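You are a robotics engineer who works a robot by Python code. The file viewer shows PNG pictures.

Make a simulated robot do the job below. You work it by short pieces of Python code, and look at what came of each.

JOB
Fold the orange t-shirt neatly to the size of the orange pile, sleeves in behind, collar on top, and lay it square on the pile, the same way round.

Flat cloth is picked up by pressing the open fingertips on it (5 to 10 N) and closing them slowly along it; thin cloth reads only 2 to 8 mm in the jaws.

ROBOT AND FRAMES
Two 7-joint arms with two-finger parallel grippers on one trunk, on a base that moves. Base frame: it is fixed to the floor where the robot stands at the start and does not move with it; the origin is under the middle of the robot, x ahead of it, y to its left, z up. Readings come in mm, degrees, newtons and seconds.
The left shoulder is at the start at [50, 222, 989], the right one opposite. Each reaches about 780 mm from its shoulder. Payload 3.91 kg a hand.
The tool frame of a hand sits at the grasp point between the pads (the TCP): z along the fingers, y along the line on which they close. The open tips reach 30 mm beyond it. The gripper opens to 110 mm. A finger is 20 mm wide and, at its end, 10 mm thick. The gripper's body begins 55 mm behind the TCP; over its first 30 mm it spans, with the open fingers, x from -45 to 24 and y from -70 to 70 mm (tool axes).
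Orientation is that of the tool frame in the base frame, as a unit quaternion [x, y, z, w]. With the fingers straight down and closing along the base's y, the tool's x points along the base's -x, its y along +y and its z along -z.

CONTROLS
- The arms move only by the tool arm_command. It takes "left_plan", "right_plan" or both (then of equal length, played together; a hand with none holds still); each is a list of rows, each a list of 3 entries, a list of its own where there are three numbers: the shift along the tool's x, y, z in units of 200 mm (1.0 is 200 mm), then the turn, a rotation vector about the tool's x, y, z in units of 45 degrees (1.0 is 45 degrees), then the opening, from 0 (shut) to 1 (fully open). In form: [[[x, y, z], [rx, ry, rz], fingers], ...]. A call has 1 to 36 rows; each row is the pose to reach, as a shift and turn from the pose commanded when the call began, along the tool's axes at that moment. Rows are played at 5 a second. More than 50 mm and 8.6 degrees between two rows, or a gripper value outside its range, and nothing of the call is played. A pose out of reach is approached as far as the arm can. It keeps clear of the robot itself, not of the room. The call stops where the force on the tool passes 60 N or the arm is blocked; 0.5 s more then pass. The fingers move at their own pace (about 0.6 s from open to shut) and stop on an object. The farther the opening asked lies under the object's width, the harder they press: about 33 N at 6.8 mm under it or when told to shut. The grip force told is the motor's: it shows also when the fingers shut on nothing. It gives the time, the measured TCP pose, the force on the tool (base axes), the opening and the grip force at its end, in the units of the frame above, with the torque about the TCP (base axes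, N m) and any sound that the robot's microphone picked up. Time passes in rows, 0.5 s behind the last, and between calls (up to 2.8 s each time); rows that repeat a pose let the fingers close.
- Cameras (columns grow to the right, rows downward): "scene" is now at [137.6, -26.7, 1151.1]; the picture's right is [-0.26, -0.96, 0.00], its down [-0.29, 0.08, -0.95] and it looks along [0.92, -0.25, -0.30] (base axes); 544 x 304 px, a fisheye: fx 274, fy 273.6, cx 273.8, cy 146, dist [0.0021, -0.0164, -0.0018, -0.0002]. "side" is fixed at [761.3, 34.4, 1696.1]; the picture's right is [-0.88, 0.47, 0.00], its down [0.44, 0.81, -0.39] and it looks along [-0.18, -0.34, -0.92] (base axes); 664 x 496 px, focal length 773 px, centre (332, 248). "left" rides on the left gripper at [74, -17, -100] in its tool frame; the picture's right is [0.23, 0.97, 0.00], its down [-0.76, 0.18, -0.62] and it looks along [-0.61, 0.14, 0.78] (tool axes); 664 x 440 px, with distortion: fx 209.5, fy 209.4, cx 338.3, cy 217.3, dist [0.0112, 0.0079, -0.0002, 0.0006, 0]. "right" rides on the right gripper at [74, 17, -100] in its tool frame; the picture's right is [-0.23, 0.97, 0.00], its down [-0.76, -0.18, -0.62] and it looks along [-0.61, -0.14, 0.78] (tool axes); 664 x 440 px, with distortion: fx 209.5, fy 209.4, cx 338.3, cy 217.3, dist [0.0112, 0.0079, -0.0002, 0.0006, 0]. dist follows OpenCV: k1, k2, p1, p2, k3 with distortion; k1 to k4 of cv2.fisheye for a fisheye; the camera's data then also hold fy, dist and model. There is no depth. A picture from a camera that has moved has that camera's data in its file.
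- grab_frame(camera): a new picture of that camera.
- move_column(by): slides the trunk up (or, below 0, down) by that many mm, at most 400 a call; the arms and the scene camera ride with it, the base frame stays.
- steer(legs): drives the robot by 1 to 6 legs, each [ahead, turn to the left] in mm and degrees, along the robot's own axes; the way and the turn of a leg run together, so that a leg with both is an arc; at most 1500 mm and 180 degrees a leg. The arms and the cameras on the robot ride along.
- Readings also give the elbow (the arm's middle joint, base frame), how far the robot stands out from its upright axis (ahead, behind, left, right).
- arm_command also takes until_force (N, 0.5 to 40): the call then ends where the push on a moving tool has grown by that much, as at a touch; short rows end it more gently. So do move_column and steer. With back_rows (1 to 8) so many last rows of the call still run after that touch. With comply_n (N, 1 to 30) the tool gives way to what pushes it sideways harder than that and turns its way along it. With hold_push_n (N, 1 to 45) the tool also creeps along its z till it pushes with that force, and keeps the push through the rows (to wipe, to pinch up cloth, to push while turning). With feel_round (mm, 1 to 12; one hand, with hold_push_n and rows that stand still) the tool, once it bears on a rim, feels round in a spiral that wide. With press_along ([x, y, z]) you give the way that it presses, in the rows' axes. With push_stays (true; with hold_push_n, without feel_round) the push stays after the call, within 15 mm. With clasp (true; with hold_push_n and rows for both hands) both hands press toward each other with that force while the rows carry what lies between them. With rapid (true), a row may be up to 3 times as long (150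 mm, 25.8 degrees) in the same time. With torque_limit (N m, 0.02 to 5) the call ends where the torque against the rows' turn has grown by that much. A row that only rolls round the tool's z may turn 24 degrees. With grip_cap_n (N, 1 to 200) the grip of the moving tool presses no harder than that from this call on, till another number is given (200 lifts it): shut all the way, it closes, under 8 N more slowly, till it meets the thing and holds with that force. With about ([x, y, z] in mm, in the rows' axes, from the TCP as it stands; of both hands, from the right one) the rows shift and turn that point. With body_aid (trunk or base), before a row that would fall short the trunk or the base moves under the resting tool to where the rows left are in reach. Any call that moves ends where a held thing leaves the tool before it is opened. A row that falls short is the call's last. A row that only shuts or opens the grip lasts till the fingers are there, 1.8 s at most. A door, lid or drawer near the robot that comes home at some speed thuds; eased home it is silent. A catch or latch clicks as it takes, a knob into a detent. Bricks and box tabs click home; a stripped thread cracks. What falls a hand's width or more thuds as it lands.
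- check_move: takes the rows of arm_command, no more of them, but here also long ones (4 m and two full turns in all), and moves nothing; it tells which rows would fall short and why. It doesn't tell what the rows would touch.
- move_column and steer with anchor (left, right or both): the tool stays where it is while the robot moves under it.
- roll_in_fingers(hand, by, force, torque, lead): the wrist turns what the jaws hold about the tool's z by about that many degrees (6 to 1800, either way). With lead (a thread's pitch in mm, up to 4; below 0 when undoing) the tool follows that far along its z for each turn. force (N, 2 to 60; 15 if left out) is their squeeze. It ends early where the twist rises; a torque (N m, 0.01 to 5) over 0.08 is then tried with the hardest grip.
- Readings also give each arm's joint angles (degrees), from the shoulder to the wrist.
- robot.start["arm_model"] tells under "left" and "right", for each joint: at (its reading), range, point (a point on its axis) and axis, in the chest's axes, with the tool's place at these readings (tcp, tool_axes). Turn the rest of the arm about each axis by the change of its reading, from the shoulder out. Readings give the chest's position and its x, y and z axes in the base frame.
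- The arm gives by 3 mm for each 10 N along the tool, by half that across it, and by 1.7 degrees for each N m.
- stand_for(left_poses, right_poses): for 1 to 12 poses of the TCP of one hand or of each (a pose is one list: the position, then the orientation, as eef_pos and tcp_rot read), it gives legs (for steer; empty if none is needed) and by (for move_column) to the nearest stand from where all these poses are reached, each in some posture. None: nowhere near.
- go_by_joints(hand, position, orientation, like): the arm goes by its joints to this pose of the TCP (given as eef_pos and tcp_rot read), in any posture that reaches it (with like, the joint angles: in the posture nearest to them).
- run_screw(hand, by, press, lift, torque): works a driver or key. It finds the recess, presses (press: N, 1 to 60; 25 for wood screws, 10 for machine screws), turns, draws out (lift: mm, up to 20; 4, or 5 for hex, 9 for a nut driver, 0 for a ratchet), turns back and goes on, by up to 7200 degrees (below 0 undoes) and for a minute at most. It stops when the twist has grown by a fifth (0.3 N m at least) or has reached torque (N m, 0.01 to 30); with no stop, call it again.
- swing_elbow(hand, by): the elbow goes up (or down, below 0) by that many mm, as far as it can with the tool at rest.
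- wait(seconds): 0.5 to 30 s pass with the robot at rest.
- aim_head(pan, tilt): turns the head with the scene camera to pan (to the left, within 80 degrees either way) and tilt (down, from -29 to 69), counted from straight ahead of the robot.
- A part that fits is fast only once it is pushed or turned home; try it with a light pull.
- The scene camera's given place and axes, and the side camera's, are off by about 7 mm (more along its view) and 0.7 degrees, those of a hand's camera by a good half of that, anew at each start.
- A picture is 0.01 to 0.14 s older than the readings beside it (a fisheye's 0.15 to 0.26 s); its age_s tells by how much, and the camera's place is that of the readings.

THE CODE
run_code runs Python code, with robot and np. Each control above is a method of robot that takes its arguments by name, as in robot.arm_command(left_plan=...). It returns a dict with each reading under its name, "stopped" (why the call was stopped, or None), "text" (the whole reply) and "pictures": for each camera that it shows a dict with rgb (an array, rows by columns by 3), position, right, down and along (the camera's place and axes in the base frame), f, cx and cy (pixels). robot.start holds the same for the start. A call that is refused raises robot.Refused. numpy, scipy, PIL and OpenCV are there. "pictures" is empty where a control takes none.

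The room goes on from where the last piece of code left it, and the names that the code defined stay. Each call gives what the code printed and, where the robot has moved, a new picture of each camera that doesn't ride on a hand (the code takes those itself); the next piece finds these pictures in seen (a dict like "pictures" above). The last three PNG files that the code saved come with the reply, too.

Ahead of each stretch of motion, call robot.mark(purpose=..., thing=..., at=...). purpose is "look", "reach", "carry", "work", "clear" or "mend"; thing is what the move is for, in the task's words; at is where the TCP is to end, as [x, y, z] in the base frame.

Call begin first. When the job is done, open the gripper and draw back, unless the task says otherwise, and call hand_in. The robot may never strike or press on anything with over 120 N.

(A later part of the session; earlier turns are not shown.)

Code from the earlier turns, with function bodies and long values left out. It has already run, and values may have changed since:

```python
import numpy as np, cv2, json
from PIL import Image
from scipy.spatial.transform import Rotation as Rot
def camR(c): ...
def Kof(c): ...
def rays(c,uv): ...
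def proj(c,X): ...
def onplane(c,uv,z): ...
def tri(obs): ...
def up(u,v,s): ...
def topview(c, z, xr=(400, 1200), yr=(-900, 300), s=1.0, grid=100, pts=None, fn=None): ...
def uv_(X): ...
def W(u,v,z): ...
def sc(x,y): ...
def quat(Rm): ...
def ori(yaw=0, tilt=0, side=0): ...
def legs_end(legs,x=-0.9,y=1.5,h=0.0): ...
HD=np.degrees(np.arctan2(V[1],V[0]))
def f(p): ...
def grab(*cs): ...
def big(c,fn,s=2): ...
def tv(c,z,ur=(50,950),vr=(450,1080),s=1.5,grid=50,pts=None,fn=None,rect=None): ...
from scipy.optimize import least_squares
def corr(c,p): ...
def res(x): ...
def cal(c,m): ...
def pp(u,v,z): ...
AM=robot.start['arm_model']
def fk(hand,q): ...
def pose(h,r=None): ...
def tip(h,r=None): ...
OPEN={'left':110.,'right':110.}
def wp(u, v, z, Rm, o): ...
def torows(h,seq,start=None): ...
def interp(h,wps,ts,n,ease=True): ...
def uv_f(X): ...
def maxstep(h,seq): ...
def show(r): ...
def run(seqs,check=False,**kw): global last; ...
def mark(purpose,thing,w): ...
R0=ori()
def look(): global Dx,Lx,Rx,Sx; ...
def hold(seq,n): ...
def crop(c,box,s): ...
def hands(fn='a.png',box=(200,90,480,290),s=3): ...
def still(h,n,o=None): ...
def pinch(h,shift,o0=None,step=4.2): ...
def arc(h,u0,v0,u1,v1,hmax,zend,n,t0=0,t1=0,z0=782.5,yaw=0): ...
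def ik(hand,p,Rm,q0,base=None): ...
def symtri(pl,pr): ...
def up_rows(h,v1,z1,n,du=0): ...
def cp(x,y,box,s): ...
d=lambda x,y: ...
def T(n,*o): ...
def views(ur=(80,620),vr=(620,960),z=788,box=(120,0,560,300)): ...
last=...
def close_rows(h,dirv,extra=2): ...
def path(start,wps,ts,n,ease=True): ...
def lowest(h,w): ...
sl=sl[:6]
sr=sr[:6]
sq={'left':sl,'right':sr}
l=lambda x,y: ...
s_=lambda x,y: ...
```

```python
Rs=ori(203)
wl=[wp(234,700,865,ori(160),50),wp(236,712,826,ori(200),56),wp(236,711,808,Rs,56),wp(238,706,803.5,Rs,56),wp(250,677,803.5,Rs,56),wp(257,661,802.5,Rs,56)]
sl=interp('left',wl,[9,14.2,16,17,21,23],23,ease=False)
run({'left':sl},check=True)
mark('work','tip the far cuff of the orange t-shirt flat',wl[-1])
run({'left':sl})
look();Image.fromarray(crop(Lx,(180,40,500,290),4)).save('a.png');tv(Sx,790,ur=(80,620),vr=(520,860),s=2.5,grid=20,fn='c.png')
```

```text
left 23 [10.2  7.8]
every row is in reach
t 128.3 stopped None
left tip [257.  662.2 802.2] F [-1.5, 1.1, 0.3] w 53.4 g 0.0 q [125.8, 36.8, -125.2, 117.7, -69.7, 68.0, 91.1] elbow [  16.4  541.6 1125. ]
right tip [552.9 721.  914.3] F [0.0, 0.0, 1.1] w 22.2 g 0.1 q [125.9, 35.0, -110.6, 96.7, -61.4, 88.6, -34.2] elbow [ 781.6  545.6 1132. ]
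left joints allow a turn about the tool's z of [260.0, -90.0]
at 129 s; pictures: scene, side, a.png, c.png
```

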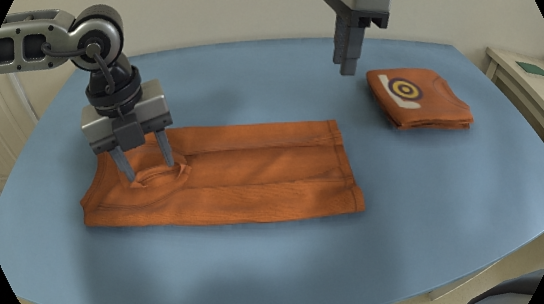

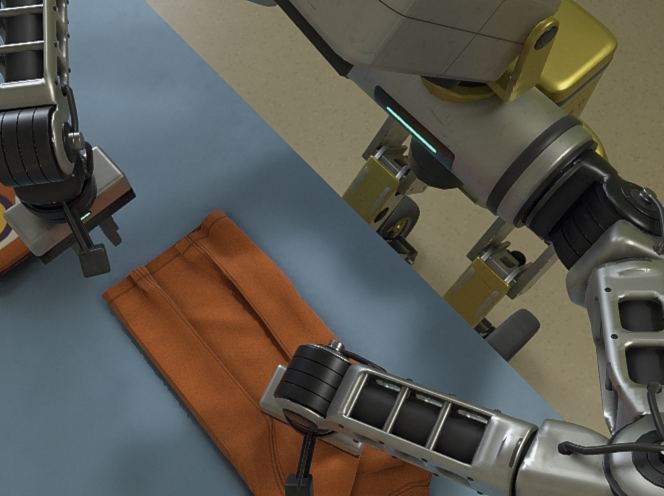

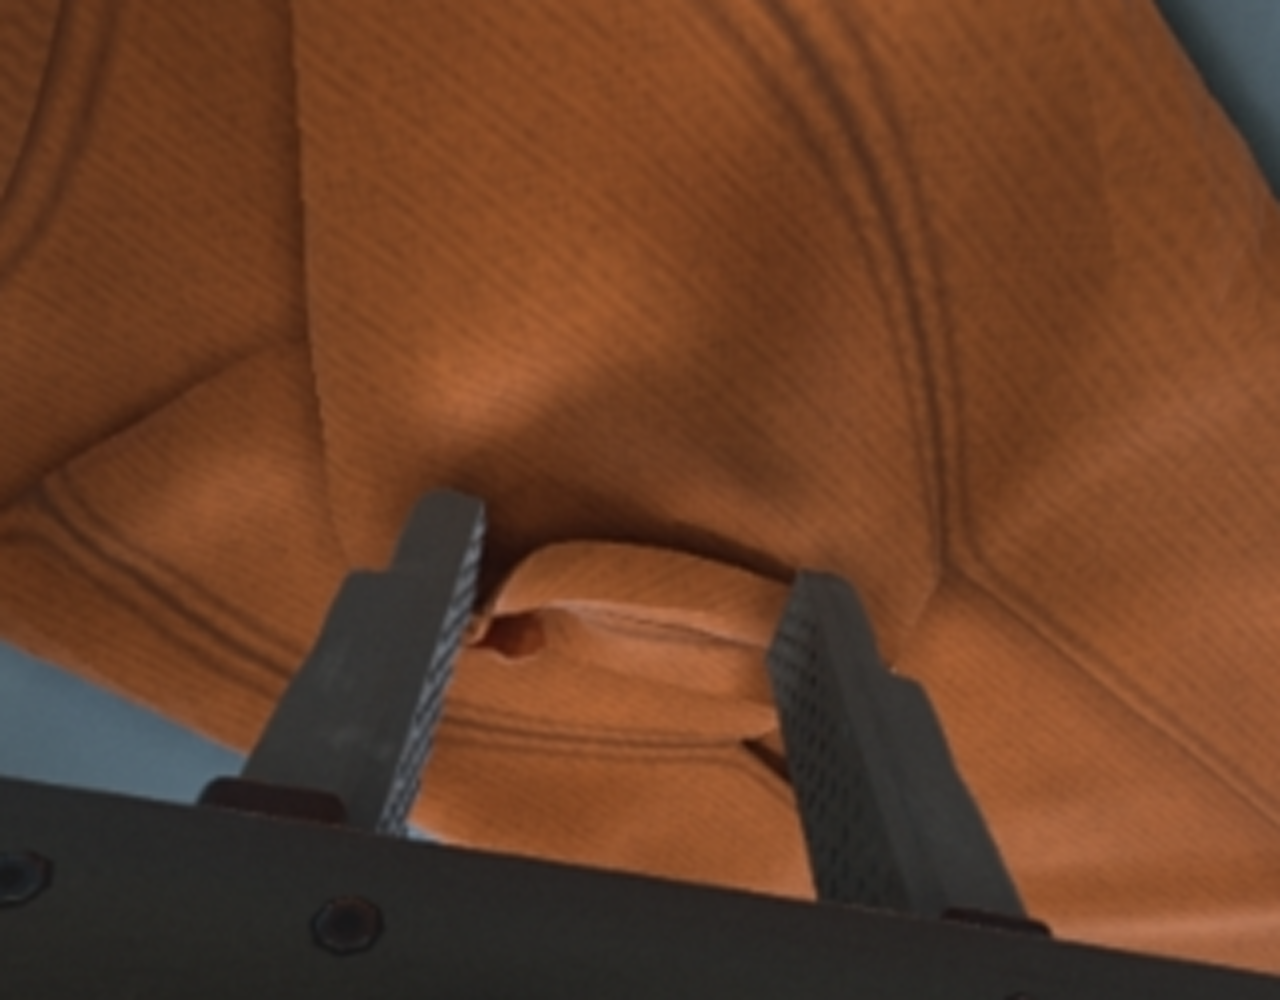

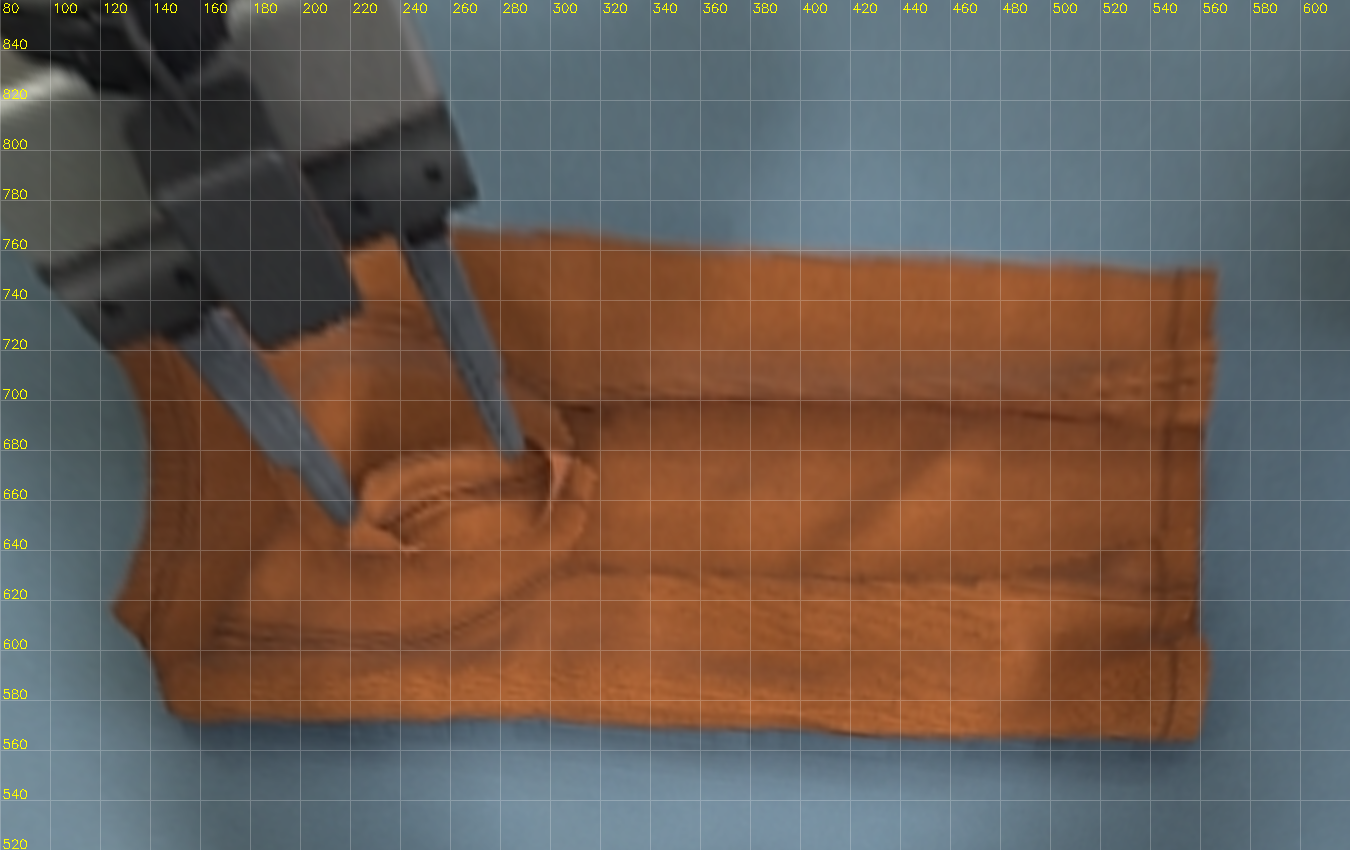

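```python
wl=[wp(264,645,802,Rs,54),wp(271,628,802,Rs,54),wp(274,620,812,Rs,54),wp(262,630,850,ori(197),48),wp(215,680,885,ori(186),40),wp(175,725,885,ori(180),36)]
sl=interp('left',wl,[2,4,5.3,7.3,10,12.5],13,ease=False)
run({'left':sl},check=True)
mark('work','tip the far cuff of the orange t-shirt flat',wl[2])
run({'left':sl})
look();Image.fromarray(crop(Lx,(150,40,600,290),3)).save('a.png');tv(Sx,790,ur=(80,620),vr=(520,860),s=2.5,grid=20,fn='c.png');tv(Lx,788,ur=(90,340),vr=(550,800),s=4,grid=10,fn='b.png')
```

```text
left 13 [30.5  3.9]
every row is in reach
t 131.7 stopped None
left tip [174.3 725.  885.1] F [-2.2, -0.9, 1.0] w 37.4 g 0.1 q [128.5, 45.7, -120.2, 99.4, -64.2, 85.6, 45.6] elbow [ -19.3  512.  1119. ]
right tip [553.  721.  914.2] F [-1.2, 1.0, 1.1] w 22.2 g 0.0 q [125.8, 35.1, -110.6, 96.8, -61.5, 88.5, -34.1] elbow [ 781.6  545.6 1133. ]
left joints allow a turn about the tool's z of [220.0, -130.0]
at 132 s; pictures: scene, side, a.png, c.png, b.png
```

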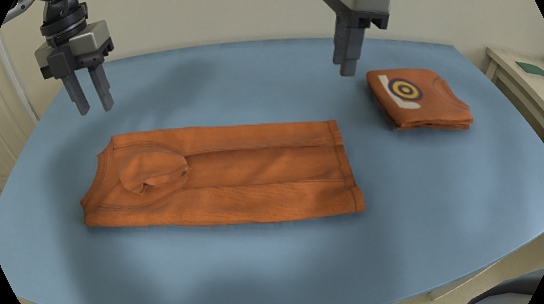

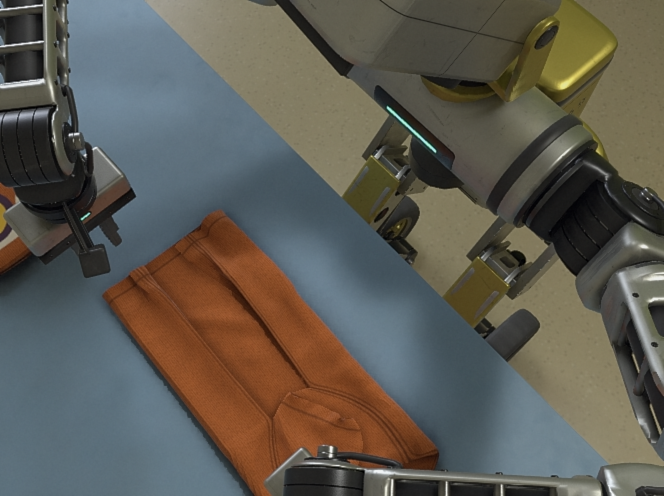

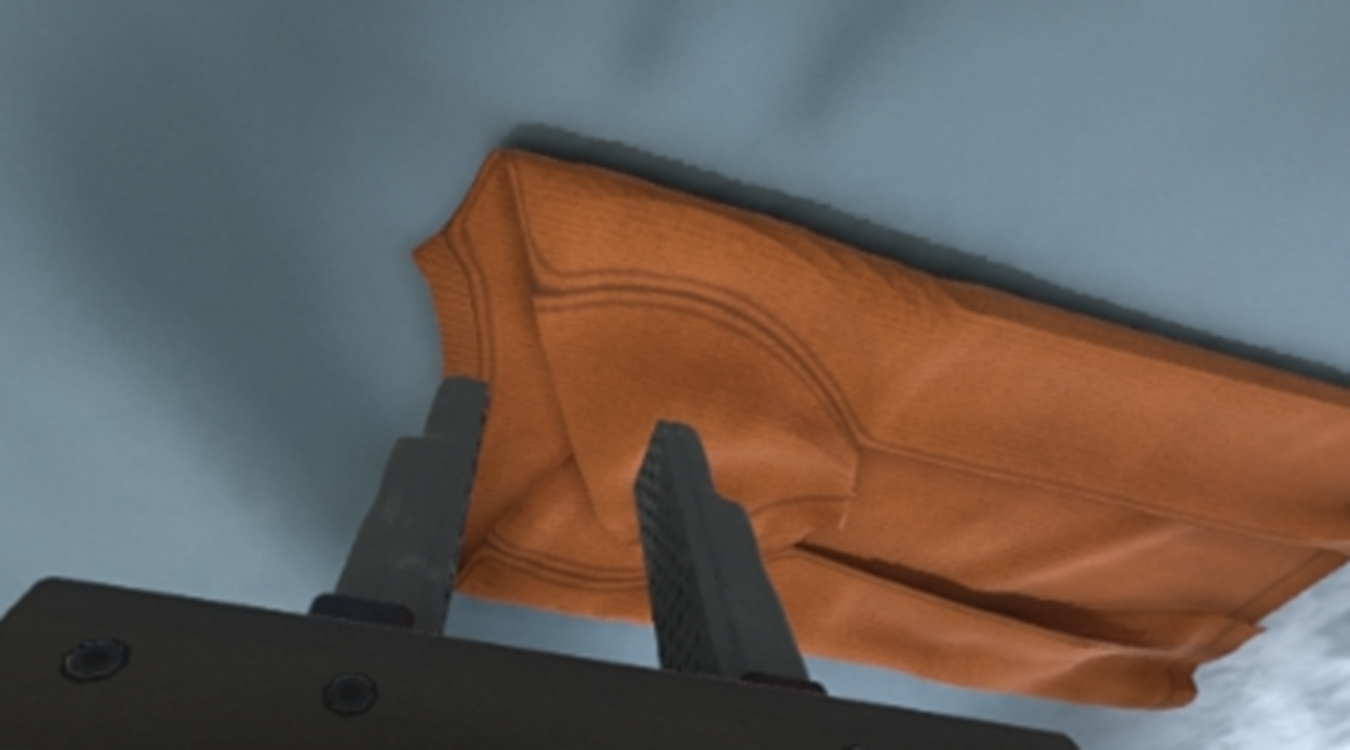

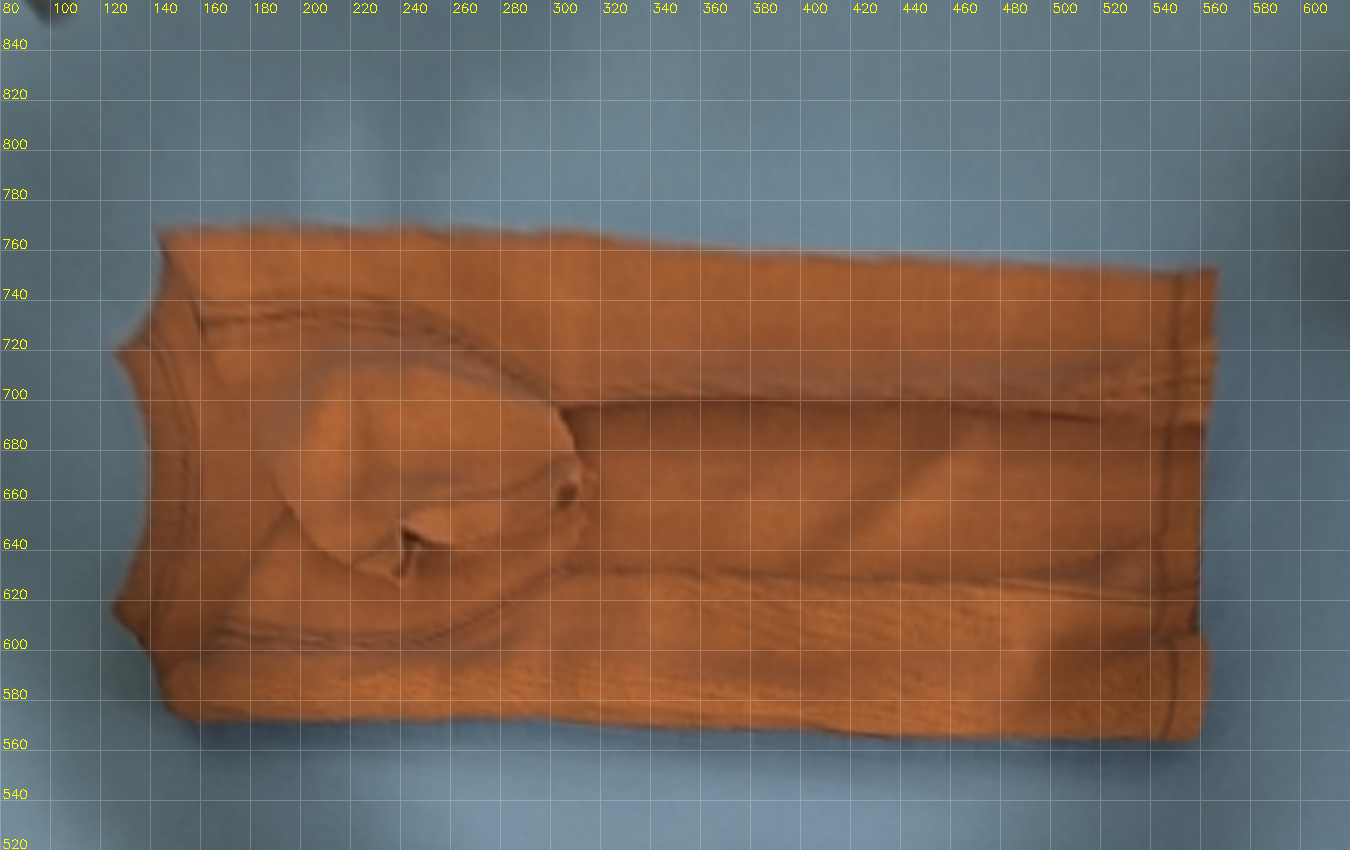

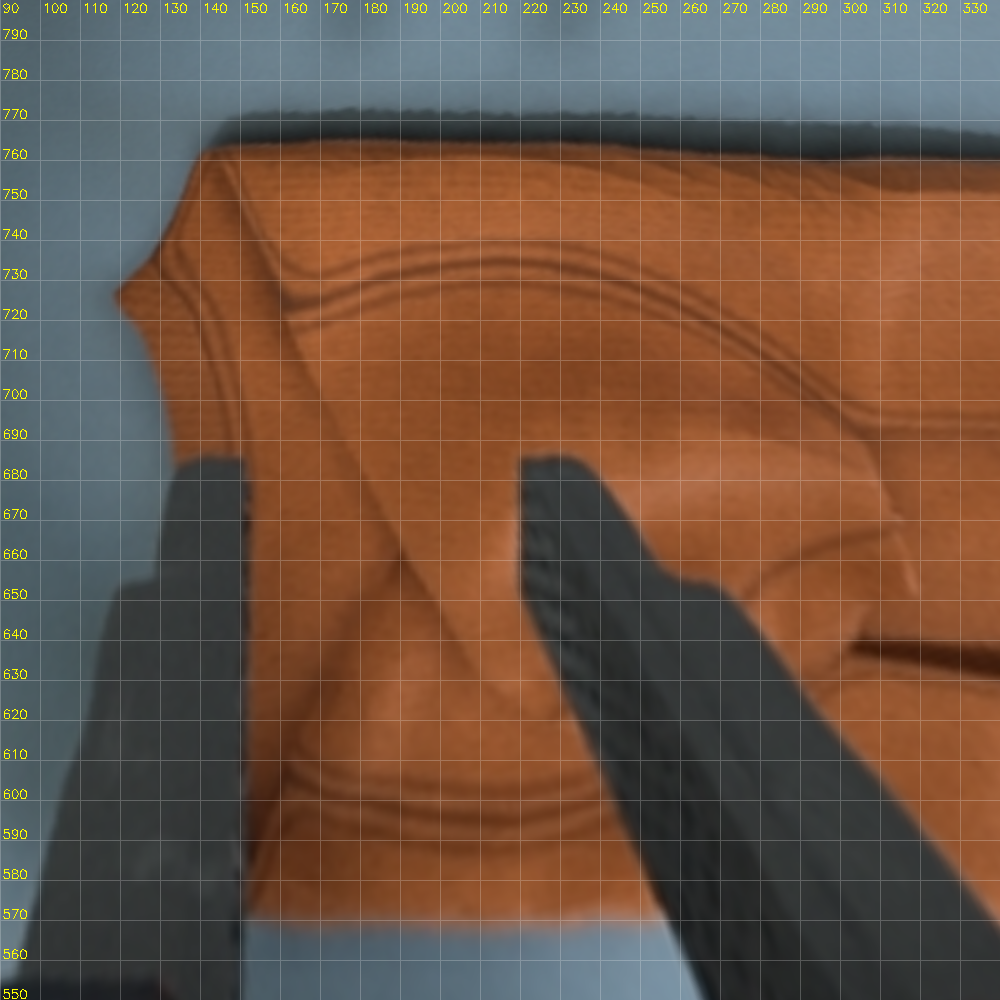

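```python
RF=ori(180)
wl=[wp(330,738,890,RF,32),wp(490,738,860,RF,30),wp(540,736,815,RF,30),wp(540,736,792,RF,30)]
wr=[wp(556,620,900,ori(-50),28),wp(542,590,860,ori(-12),30),wp(536,588,818,R0,30),wp(536,588,792,R0,30)]
sl=interp('left',wl,[6,11.5,15,17],17,ease=False);sr=interp('right',wr,[6,11.5,15,17],17,ease=False)
for z in (787,784.5,783,782.7):
    sl.append(wp(540,736,z,RF,30));sr.append(wp(536,588,z,R0,30))
run({'left':sl,'right':sr},check=True)
print(np.round([uv_f(a[0]-b[0])[:2] for a,b in zip(sl,sr)][3:14]).tolist())
```

```text
left 21 [32.8  0.1]
right 21 [22.2  6.9]
every row is in reach
[[-280.0, 93.0], [-253.0, 108.0], [-226.0, 118.0], [-196.0, 126.0], [-161.0, 133.0], [-126.0, 139.0], [-92.0, 144.0], [-63.0, 147.0], [-41.0, 148.0], [-20.0, 148.0], [-3.0, 148.0]]
at 132 s; pictures: scene, side
```

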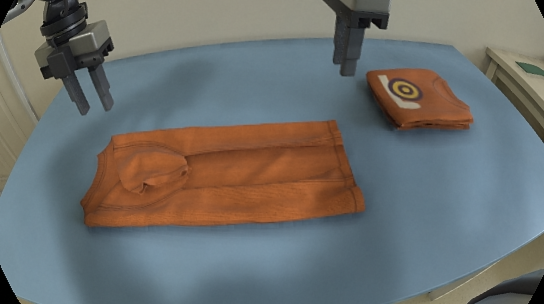

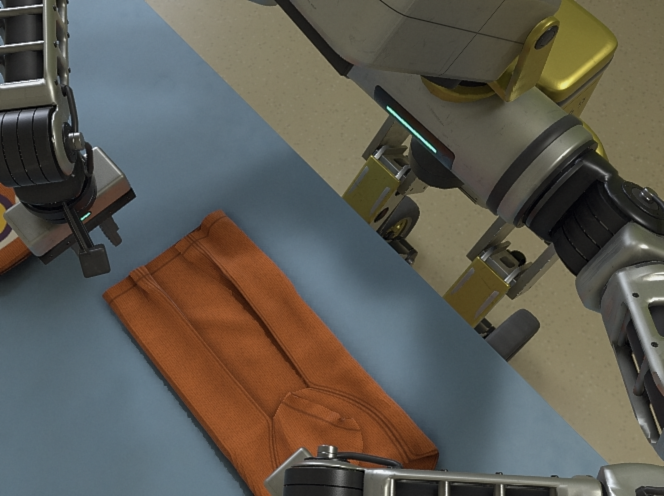

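```python
mark('reach','hem corners of the orange t-shirt',sr[-1])
r=run({'left':sl,'right':sr})
look()
def hands2(fn='a.png',box=(200,60,480,290),s=3): Image.fromarray(np.hstack([crop(Lx,box,s),crop(Rx,box,s)[::-1,::-1]])).save(fn)
hands2()
```

```text
t 135.9 stopped None
left tip [540.7 735.5 785.6] F [-0.9, -0.2, 3.2] w 29.4 g 0.0 q [106.8, -17.8, -114.1, 54.9, -59.5, 76.6, 65.3] elbow [ 290.6  602.5 1061. ]
right tip [535.2 589.  784.2] F [-0.2, 0.3, 4.7] w 28.2 g 0.6 q [111.5, 42.6, -108.8, 133.0, -81.2, 76.9, -93.0] elbow [ 813.3  553.6 1068. ]
left joints allow a turn about the tool's z of [240.0, -110.0]
right joints allow a turn about the tool's z of [280.0, -80.0]
at 136 s; pictures: scene, side, a.png
```

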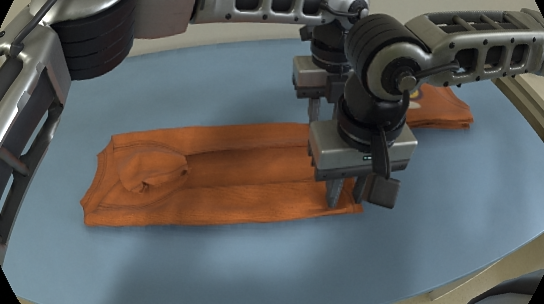

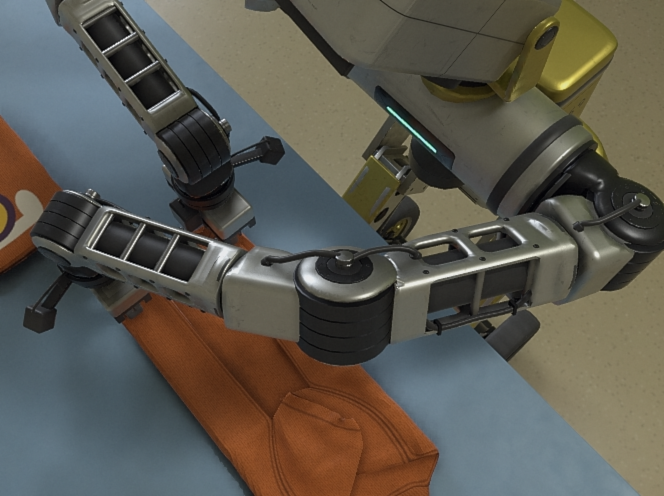

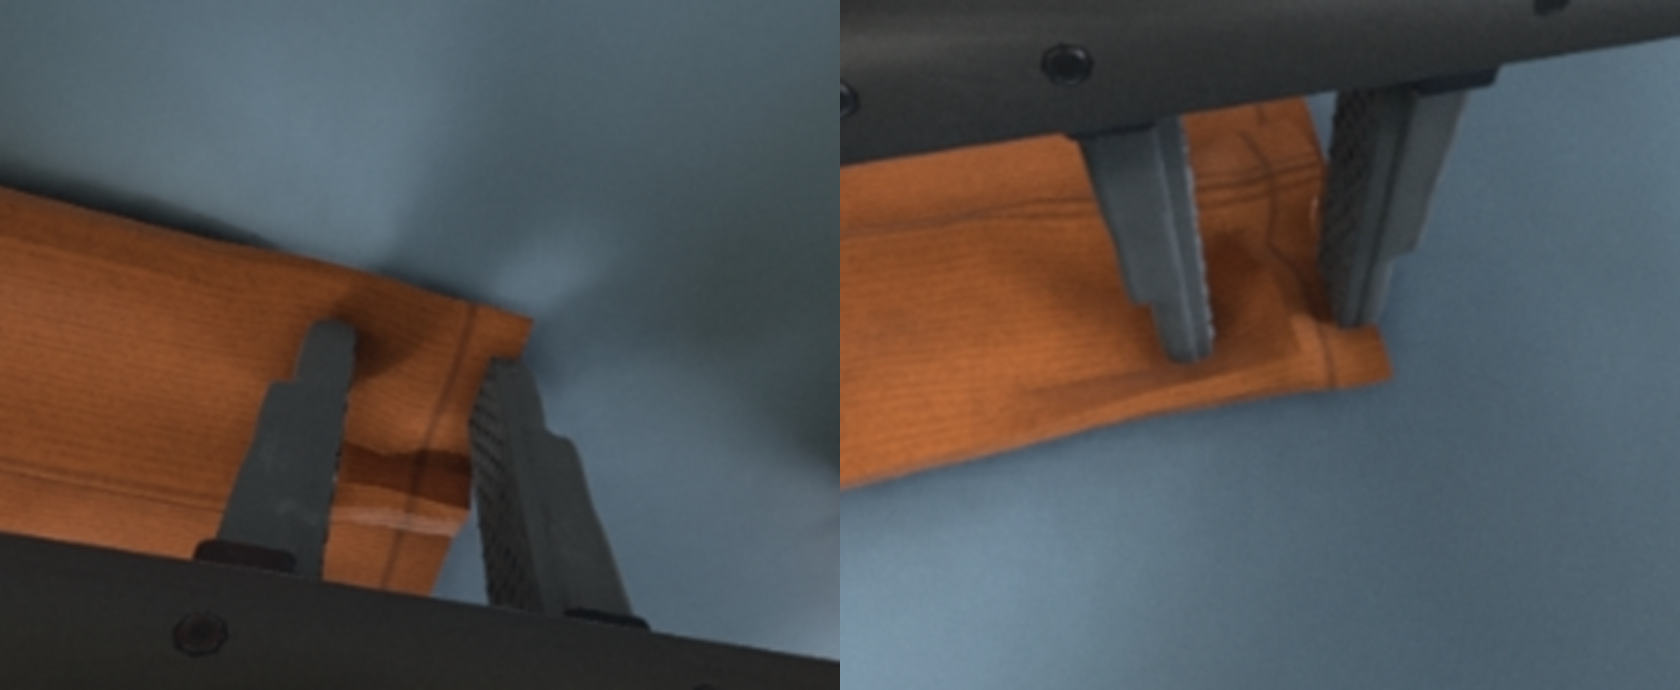

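```python
def close_sym(h,dz,os_=(25,21,17,13,9,5,0,0,0)):
    u0,v0,z0=tip(h);Rm=pose(h)[1]
    return [wp(u0,v0,z0+dz,Rm,OPEN[h])]+[wp(u0-.3*i,v0,z0+dz,Rm,o) for i,o in enumerate(os_)]
sl=close_sym('left',-1.2);sr=close_sym('right',-.5)
sl+=path(sl[-1],[wp(548,736,830,ori(180,0,4),0),wp(575,737,890,ori(180,0,13),0),wp(600,738,932,ori(180,0,22),0)],[1,2.2,3.2],12)
sr+=path(sr[-1],[wp(544,589,830,ori(0,0,4),0),wp(572,589,890,ori(0,0,13),0),wp(597,590,932,ori(0,0,22),0)],[1,2.2,3.2],12)
run({'left':sl,'right':sr},check=True)
```

```text
left 22 [18.5  2.7]
right 22 [18.5  2.7]
every row is in reach
at 136 s; pictures: scene, side
```

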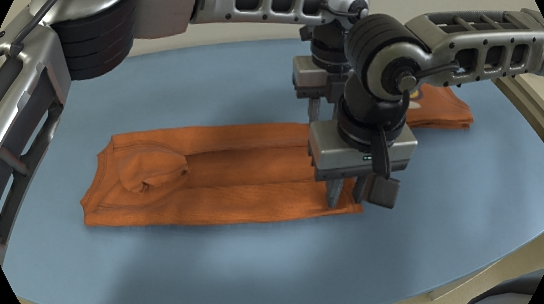

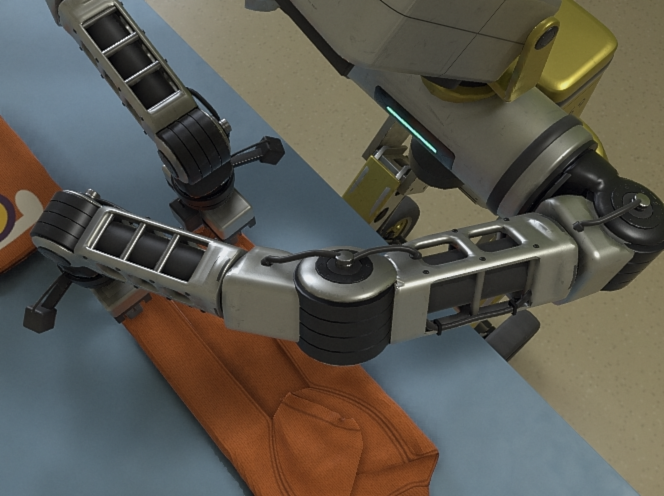

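```python
mark('work','pinch the hem corners of the orange t-shirt',sr[9])
r=run({'left':sl[:9],'right':sr[:9]})
look();hands2('b.png')
if min(r['left_width'],r['right_width'])>4:
    mark('work','fold the hem of the orange t-shirt up to the collar',sr[-1])
    run({'left':sl[10:],'right':sr[10:]})
    look();hands2('a.png',box=(100,0,560,300),s=2);tv(Dx,786,ur=(180,700),vr=(520,860),s=2.5,grid=20,fn='c.png')
```

```text
t 143.9 stopped None
left tip [539.7 735.6 785.5] F [-2.2, -0.7, 7.2] w 7.3 g 15.7 q [107.0, -17.3, -114.1, 56.0, -59.8, 75.9, 66.0] elbow [ 287.7  603.2 1063. ]
right tip [533.4 588.6 783.9] F [0.3, -1.5, 5.6] w 3.2 g 33.2 q [111.3, 42.2, -108.7, 133.1, -81.4, 76.8, -92.6] elbow [ 812.5  554.8 1067. ]
left joints allow a turn about the tool's z of [240.0, -110.0]
right joints allow a turn about the tool's z of [280.0, -80.0]
at 144 s; pictures: scene, side, b.png
```

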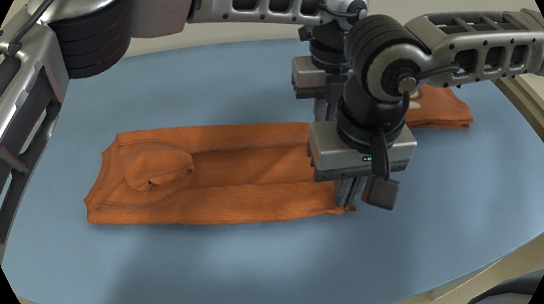

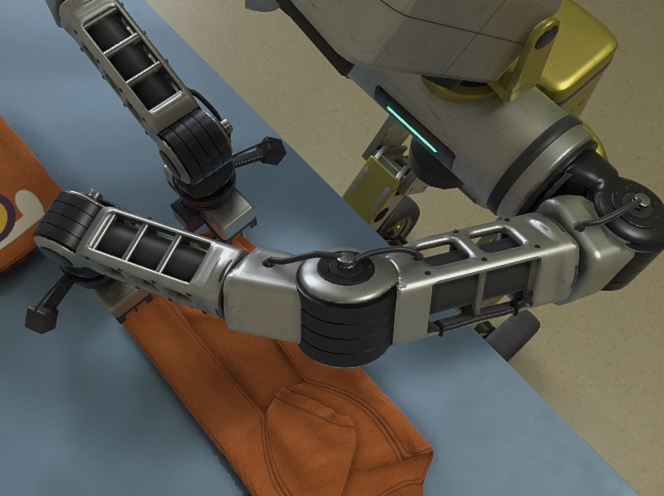

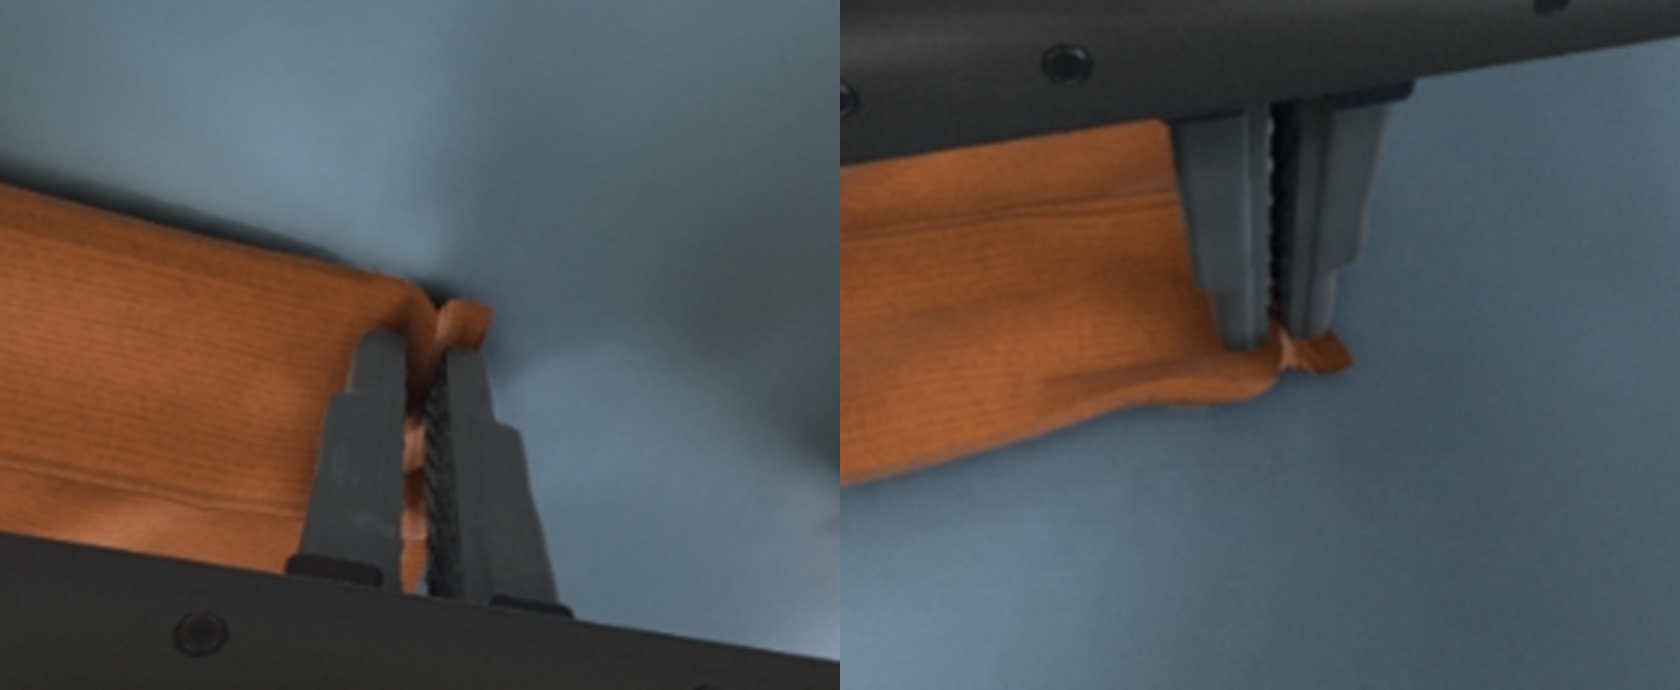

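```python
mark('work','fold the hem of the orange t-shirt up to the collar',sr[-1])
run({'left':sl[10:],'right':sr[10:]})
look();hands2('a.png',box=(100,0,560,300),s=2);tv(Dx,786,ur=(180,700),vr=(520,860),s=2.5,grid=20,fn='c.png');big(Sx,'b.png',3)
```

```text
t 146.8 stopped None
left tip [599.8 738.7 928. ] F [-2.2, -0.5, -0.6] w 6.8 g 13.8 q [114.3, -13.5, -99.0, 50.8, -52.4, 74.7, 62.3] elbow [ 270.3  594.9 1103. ]
right tip [598.3 590.6 930.5] F [-1.0, 0.8, 0.0] w 3.1 g 33.3 q [133.8, 38.0, -105.7, 122.5, -58.4, 105.0, -102.2] elbow [ 794.4  516.9 1156. ]
left joints allow a turn about the tool's z of [240.0, -120.0]
right joints allow a turn about the tool's z of [300.0, -70.0]
at 147 s; pictures: scene, side, a.png, c.png, b.png
```

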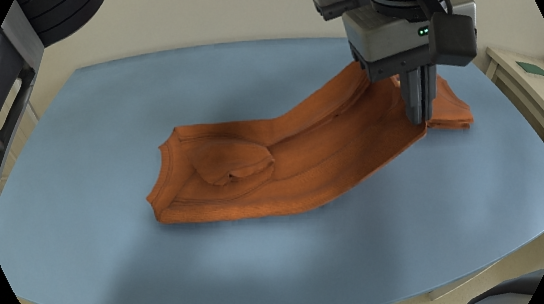

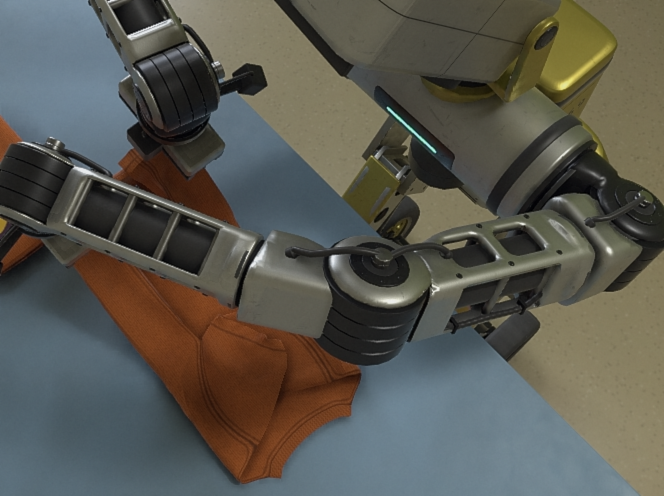

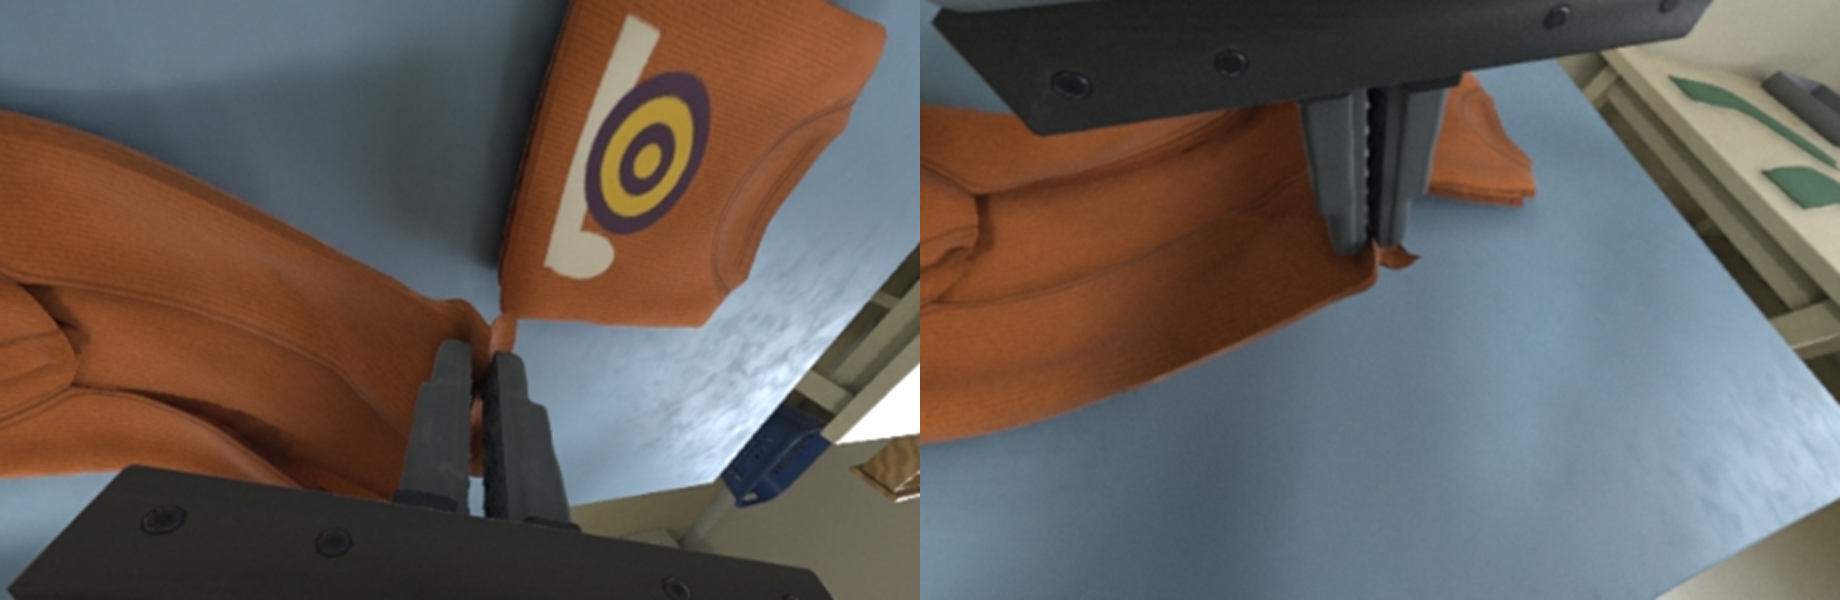

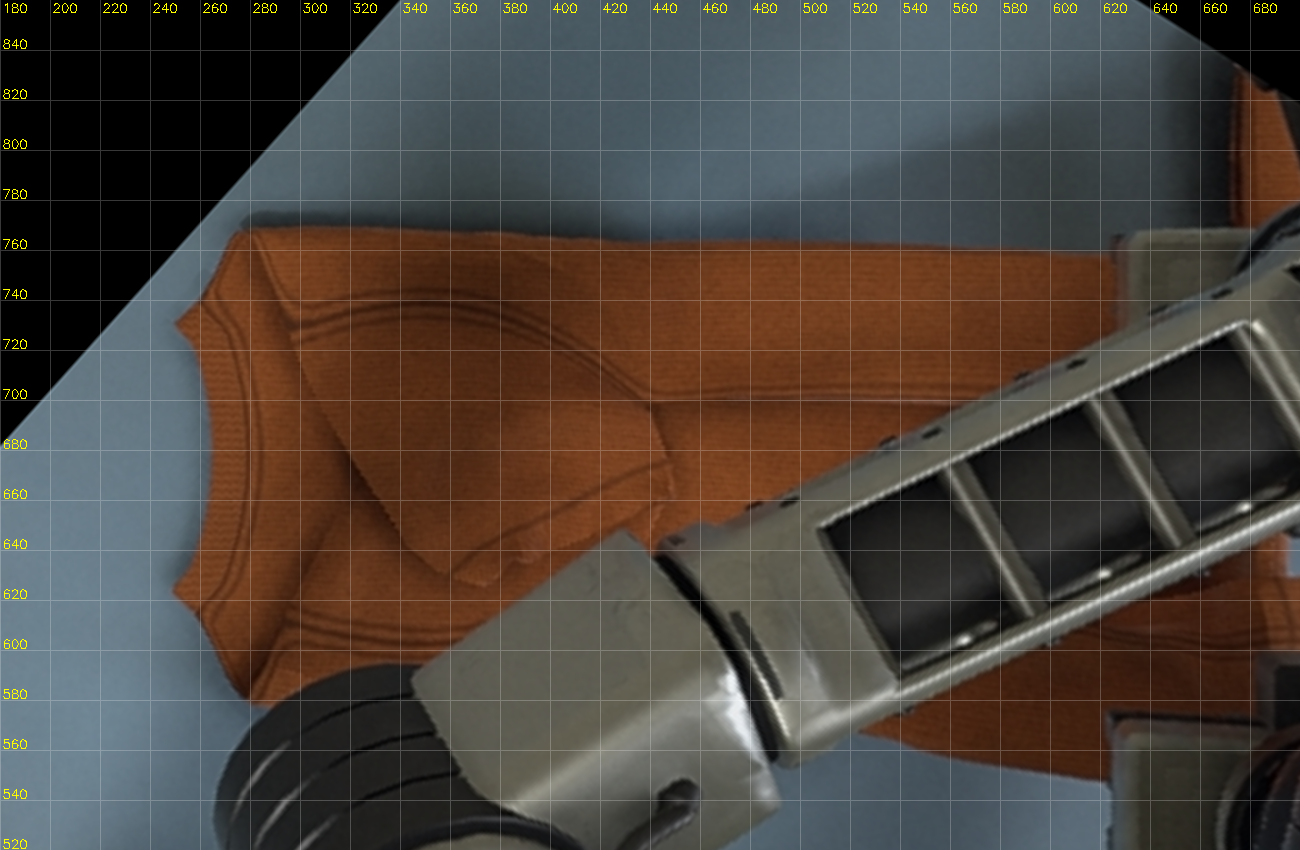

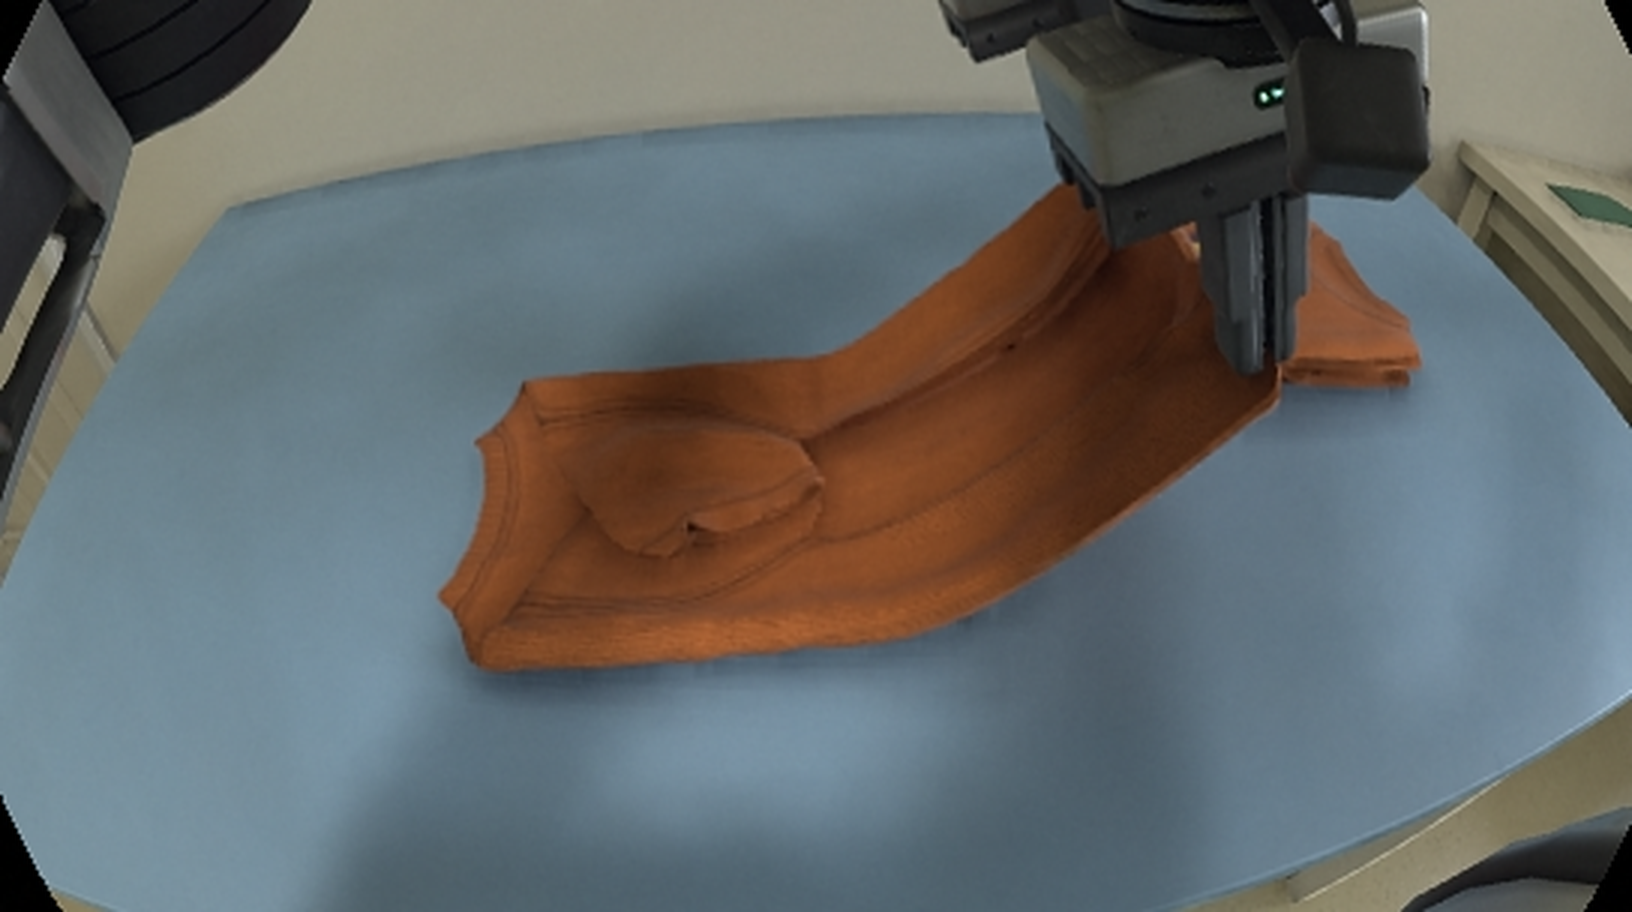

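```python
Lpile=Lx
def hem_arc(t):
    pts=[(530,940,24,2),(460,940,28,5),(385,921,t-5,8),(340,878,t-2,10),(325,832,t,10)]
    wl=[wp(u+2,738+dv,z,ori(180,0,s+(45-t)*(s-22)/(t-22)),0) for u,z,s,dv in pts];wr=[wp(u,590+dv,z,ori(0,0,s),0) for u,z,s,dv in pts]
    ts=[1,2,3.1,4,4.8]
    return {'left':interp('left',wl,ts,17),'right':interp('right',wr,ts,17)}
for t in (45,40,35):
    print(t);run(hem_arc(t),check=True)
```

```text
45
left 17 [28.2  3.9]
right 17 [28.2  3.9]
right hand would fall short: row 12, 13, 14, 15, 16, 17 (row 12: the arm would meet the robot's body; short by 25.0 mm and 1.0 degrees; no clear posture reaches the last pose from here; it does with the tool turned by [17.0, 20.0, -15.0] degrees about the base axes; with body_aid the robot looks for a place from which the rows are in reach)
40
left 17 [27.7  2.9]
right 17 [27.4  2.3]
right hand would fall short: row 13, 14, 15, 16, 17 (row 13: the arm would meet the robot's body; short by 8.0 mm and 0.0 degrees; no clear posture reaches the last pose from here; it does with the tool turned by [8.0, 10.0, -7.0] degrees about the base axes; with body_aid the robot looks for a place from which the rows are in reach)
35
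left 17 [26.9  2.5]
right 17 [26.6  1.4]
right hand would fall short: row 17 (row 17: joint 2, 6 at its end (1 is at the shoulder); short by 10.0 mm and 1.0 degrees; no clear posture reaches the last pose from here; it does with the tool turned by [8.0, 11.0, -6.0] degrees about the base axes; with body_aid the robot looks for a place from which the rows are in reach)
at 147 s; pictures: scene, side
```

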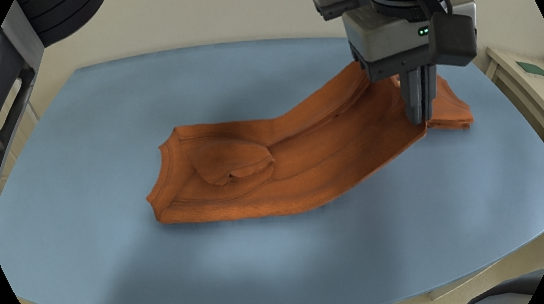

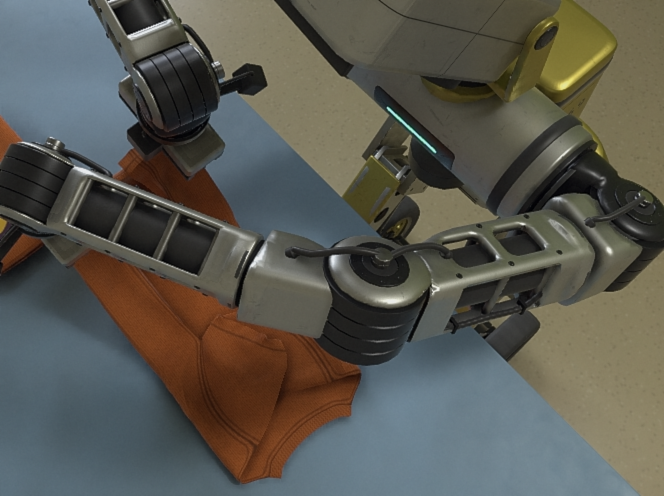

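```python
def base_at(u,v,hd,dz=0):
    a=np.radians(HD+hd);ax=np.array([[np.cos(a),np.sin(a),0],[-np.sin(a),np.cos(a),0],[0,0,1]])
    return (W(u,v,989+dz),ax)
def ikm(h,w,base,q0=None,m=3):
    C=np.array(base[1]).T;pc=C.T@(w[0]-base[0]);Rc=C.T@w[1];rg=np.array(AM[h]['range'],float)
    rg[:,0]+=m;rg[:,1]-=m;rg[3,0]=20
    q0=np.clip(np.array(q0 if q0 is not None else last[h+'_joint angles'],float),rg[:,0]+.1,rg[:,1]-.1)
    def f(q):
        a,b,_=fk(h,q);return np.r_[a-pc,Rot.from_matrix(Rc.T@b).as_rotvec()*200,(q-q0)*.003]
    s=least_squares(f,q0,bounds=(rg[:,0],rg[:,1]),max_nfev=40)
    return s.x,round(float(np.linalg.norm(s.fun[:6])),1),uv_((fk(h,s.x)[2][[1,3,5]]@C.T)+base[0])
for D in (0,70):
  for dv,dz in ((0,0),(0,80),(-50,0),(-50,80)):
    out=[]
    for t in (45,38):
        q,e,pts=ikm('right',wp(309+D,600,815,ori(0,0,t),0),base_at(404,284+dv,0,dz));out.append((e,np.round(q[[1,3,5]]).tolist(),pts[1].round().tolist()))
    print(D,dv,dz,out)
```

```text
0 0 0 [(56.0, [-20.0, 77.0, 112.0], [506.0, 601.0, 1046.0]), (36.6, [-20.0, 76.0, 112.0], [506.0, 602.0, 1040.0])]
0 0 80 [(56.8, [-20.0, 75.0, 112.0], [506.0, 606.0, 1050.0]), (37.2, [-20.0, 74.0, 112.0], [506.0, 606.0, 1045.0])]
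0 -50 0 [(58.2, [-20.0, 69.0, 112.0], [506.0, 552.0, 1043.0]), (38.9, [-20.0, 68.0, 112.0], [506.0, 553.0, 1037.0])]
0 -50 80 [(58.5, [-20.0, 67.0, 112.0], [506.0, 556.0, 1050.0]), (39.1, [-20.0, 66.0, 112.0], [506.0, 556.0, 1044.0])]
70 0 0 [(9.3, [-20.0, 80.0, 112.0], [507.0, 595.0, 1071.0]), (0.0, [-19.0, 83.0, 106.0], [514.0, 591.0, 1090.0])]
70 0 80 [(10.5, [-20.0, 77.0, 112.0], [507.0, 607.0, 1074.0]), (0.0, [-20.0, 80.0, 103.0], [507.0, 605.0, 1105.0])]
70 -50 0 [(12.3, [-20.0, 71.0, 112.0], [507.0, 546.0, 1066.0]), (0.0, [-19.0, 72.0, 107.0], [512.0, 544.0, 1079.0])]
70 -50 80 [(12.3, [-20.0, 68.0, 112.0], [507.0, 558.0, 1072.0]), (0.0, [-20.0, 70.0, 105.0], [508.0, 556.0, 1096.0])]
at 147 s; pictures: none, as the robot has not moved
```

```python
wl=[wp(695,740,908,ori(180,0,43),0)];wr=[wp(693,592,908,ori(0,0,25),0)]
sq={'left':interp('left',wl,[1],7),'right':interp('right',wr,[1],7)}
t=robot.check_move(**{h+'_plan':torows(h,s) for h,s in sq.items()})['text'];print(t)
if t.startswith('every'):
    mark('work','fold the hem of the orange t-shirt up to the collar',wr[-1])
    run(sq)
    look();tv(Dx,786,ur=(230,750),vr=(520,860),s=2.5,grid=20,fn='c.png');tv(Sx,786,ur=(230,750),vr=(520,860),s=2.5,grid=20,fn='b.png')
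```

```text
every row is in reach
t 149.1 stopped None
left tip [695.2 739.6 908.3] F [-2.5, -0.9, -0.6] w 6.4 g 12.9 q [104.6, -17.7, -96.7, 48.7, -51.3, 52.5, 58.4] elbow [ 290.8  603.5 1058. ]
right tip [692.8 592.5 907.5] F [-0.8, 0.3, -0.2] w 3.0 g 32.7 q [138.1, 55.0, -116.4, 130.3, -70.8, 108.0, -113.5] elbow [ 859.6  466.7 1122. ]
left joints allow a turn about the tool's z of [230.0, -130.0]
right joints allow a turn about the tool's z of [290.0, -60.0]
at 149 s; pictures: scene, side, c.png, b.png
```

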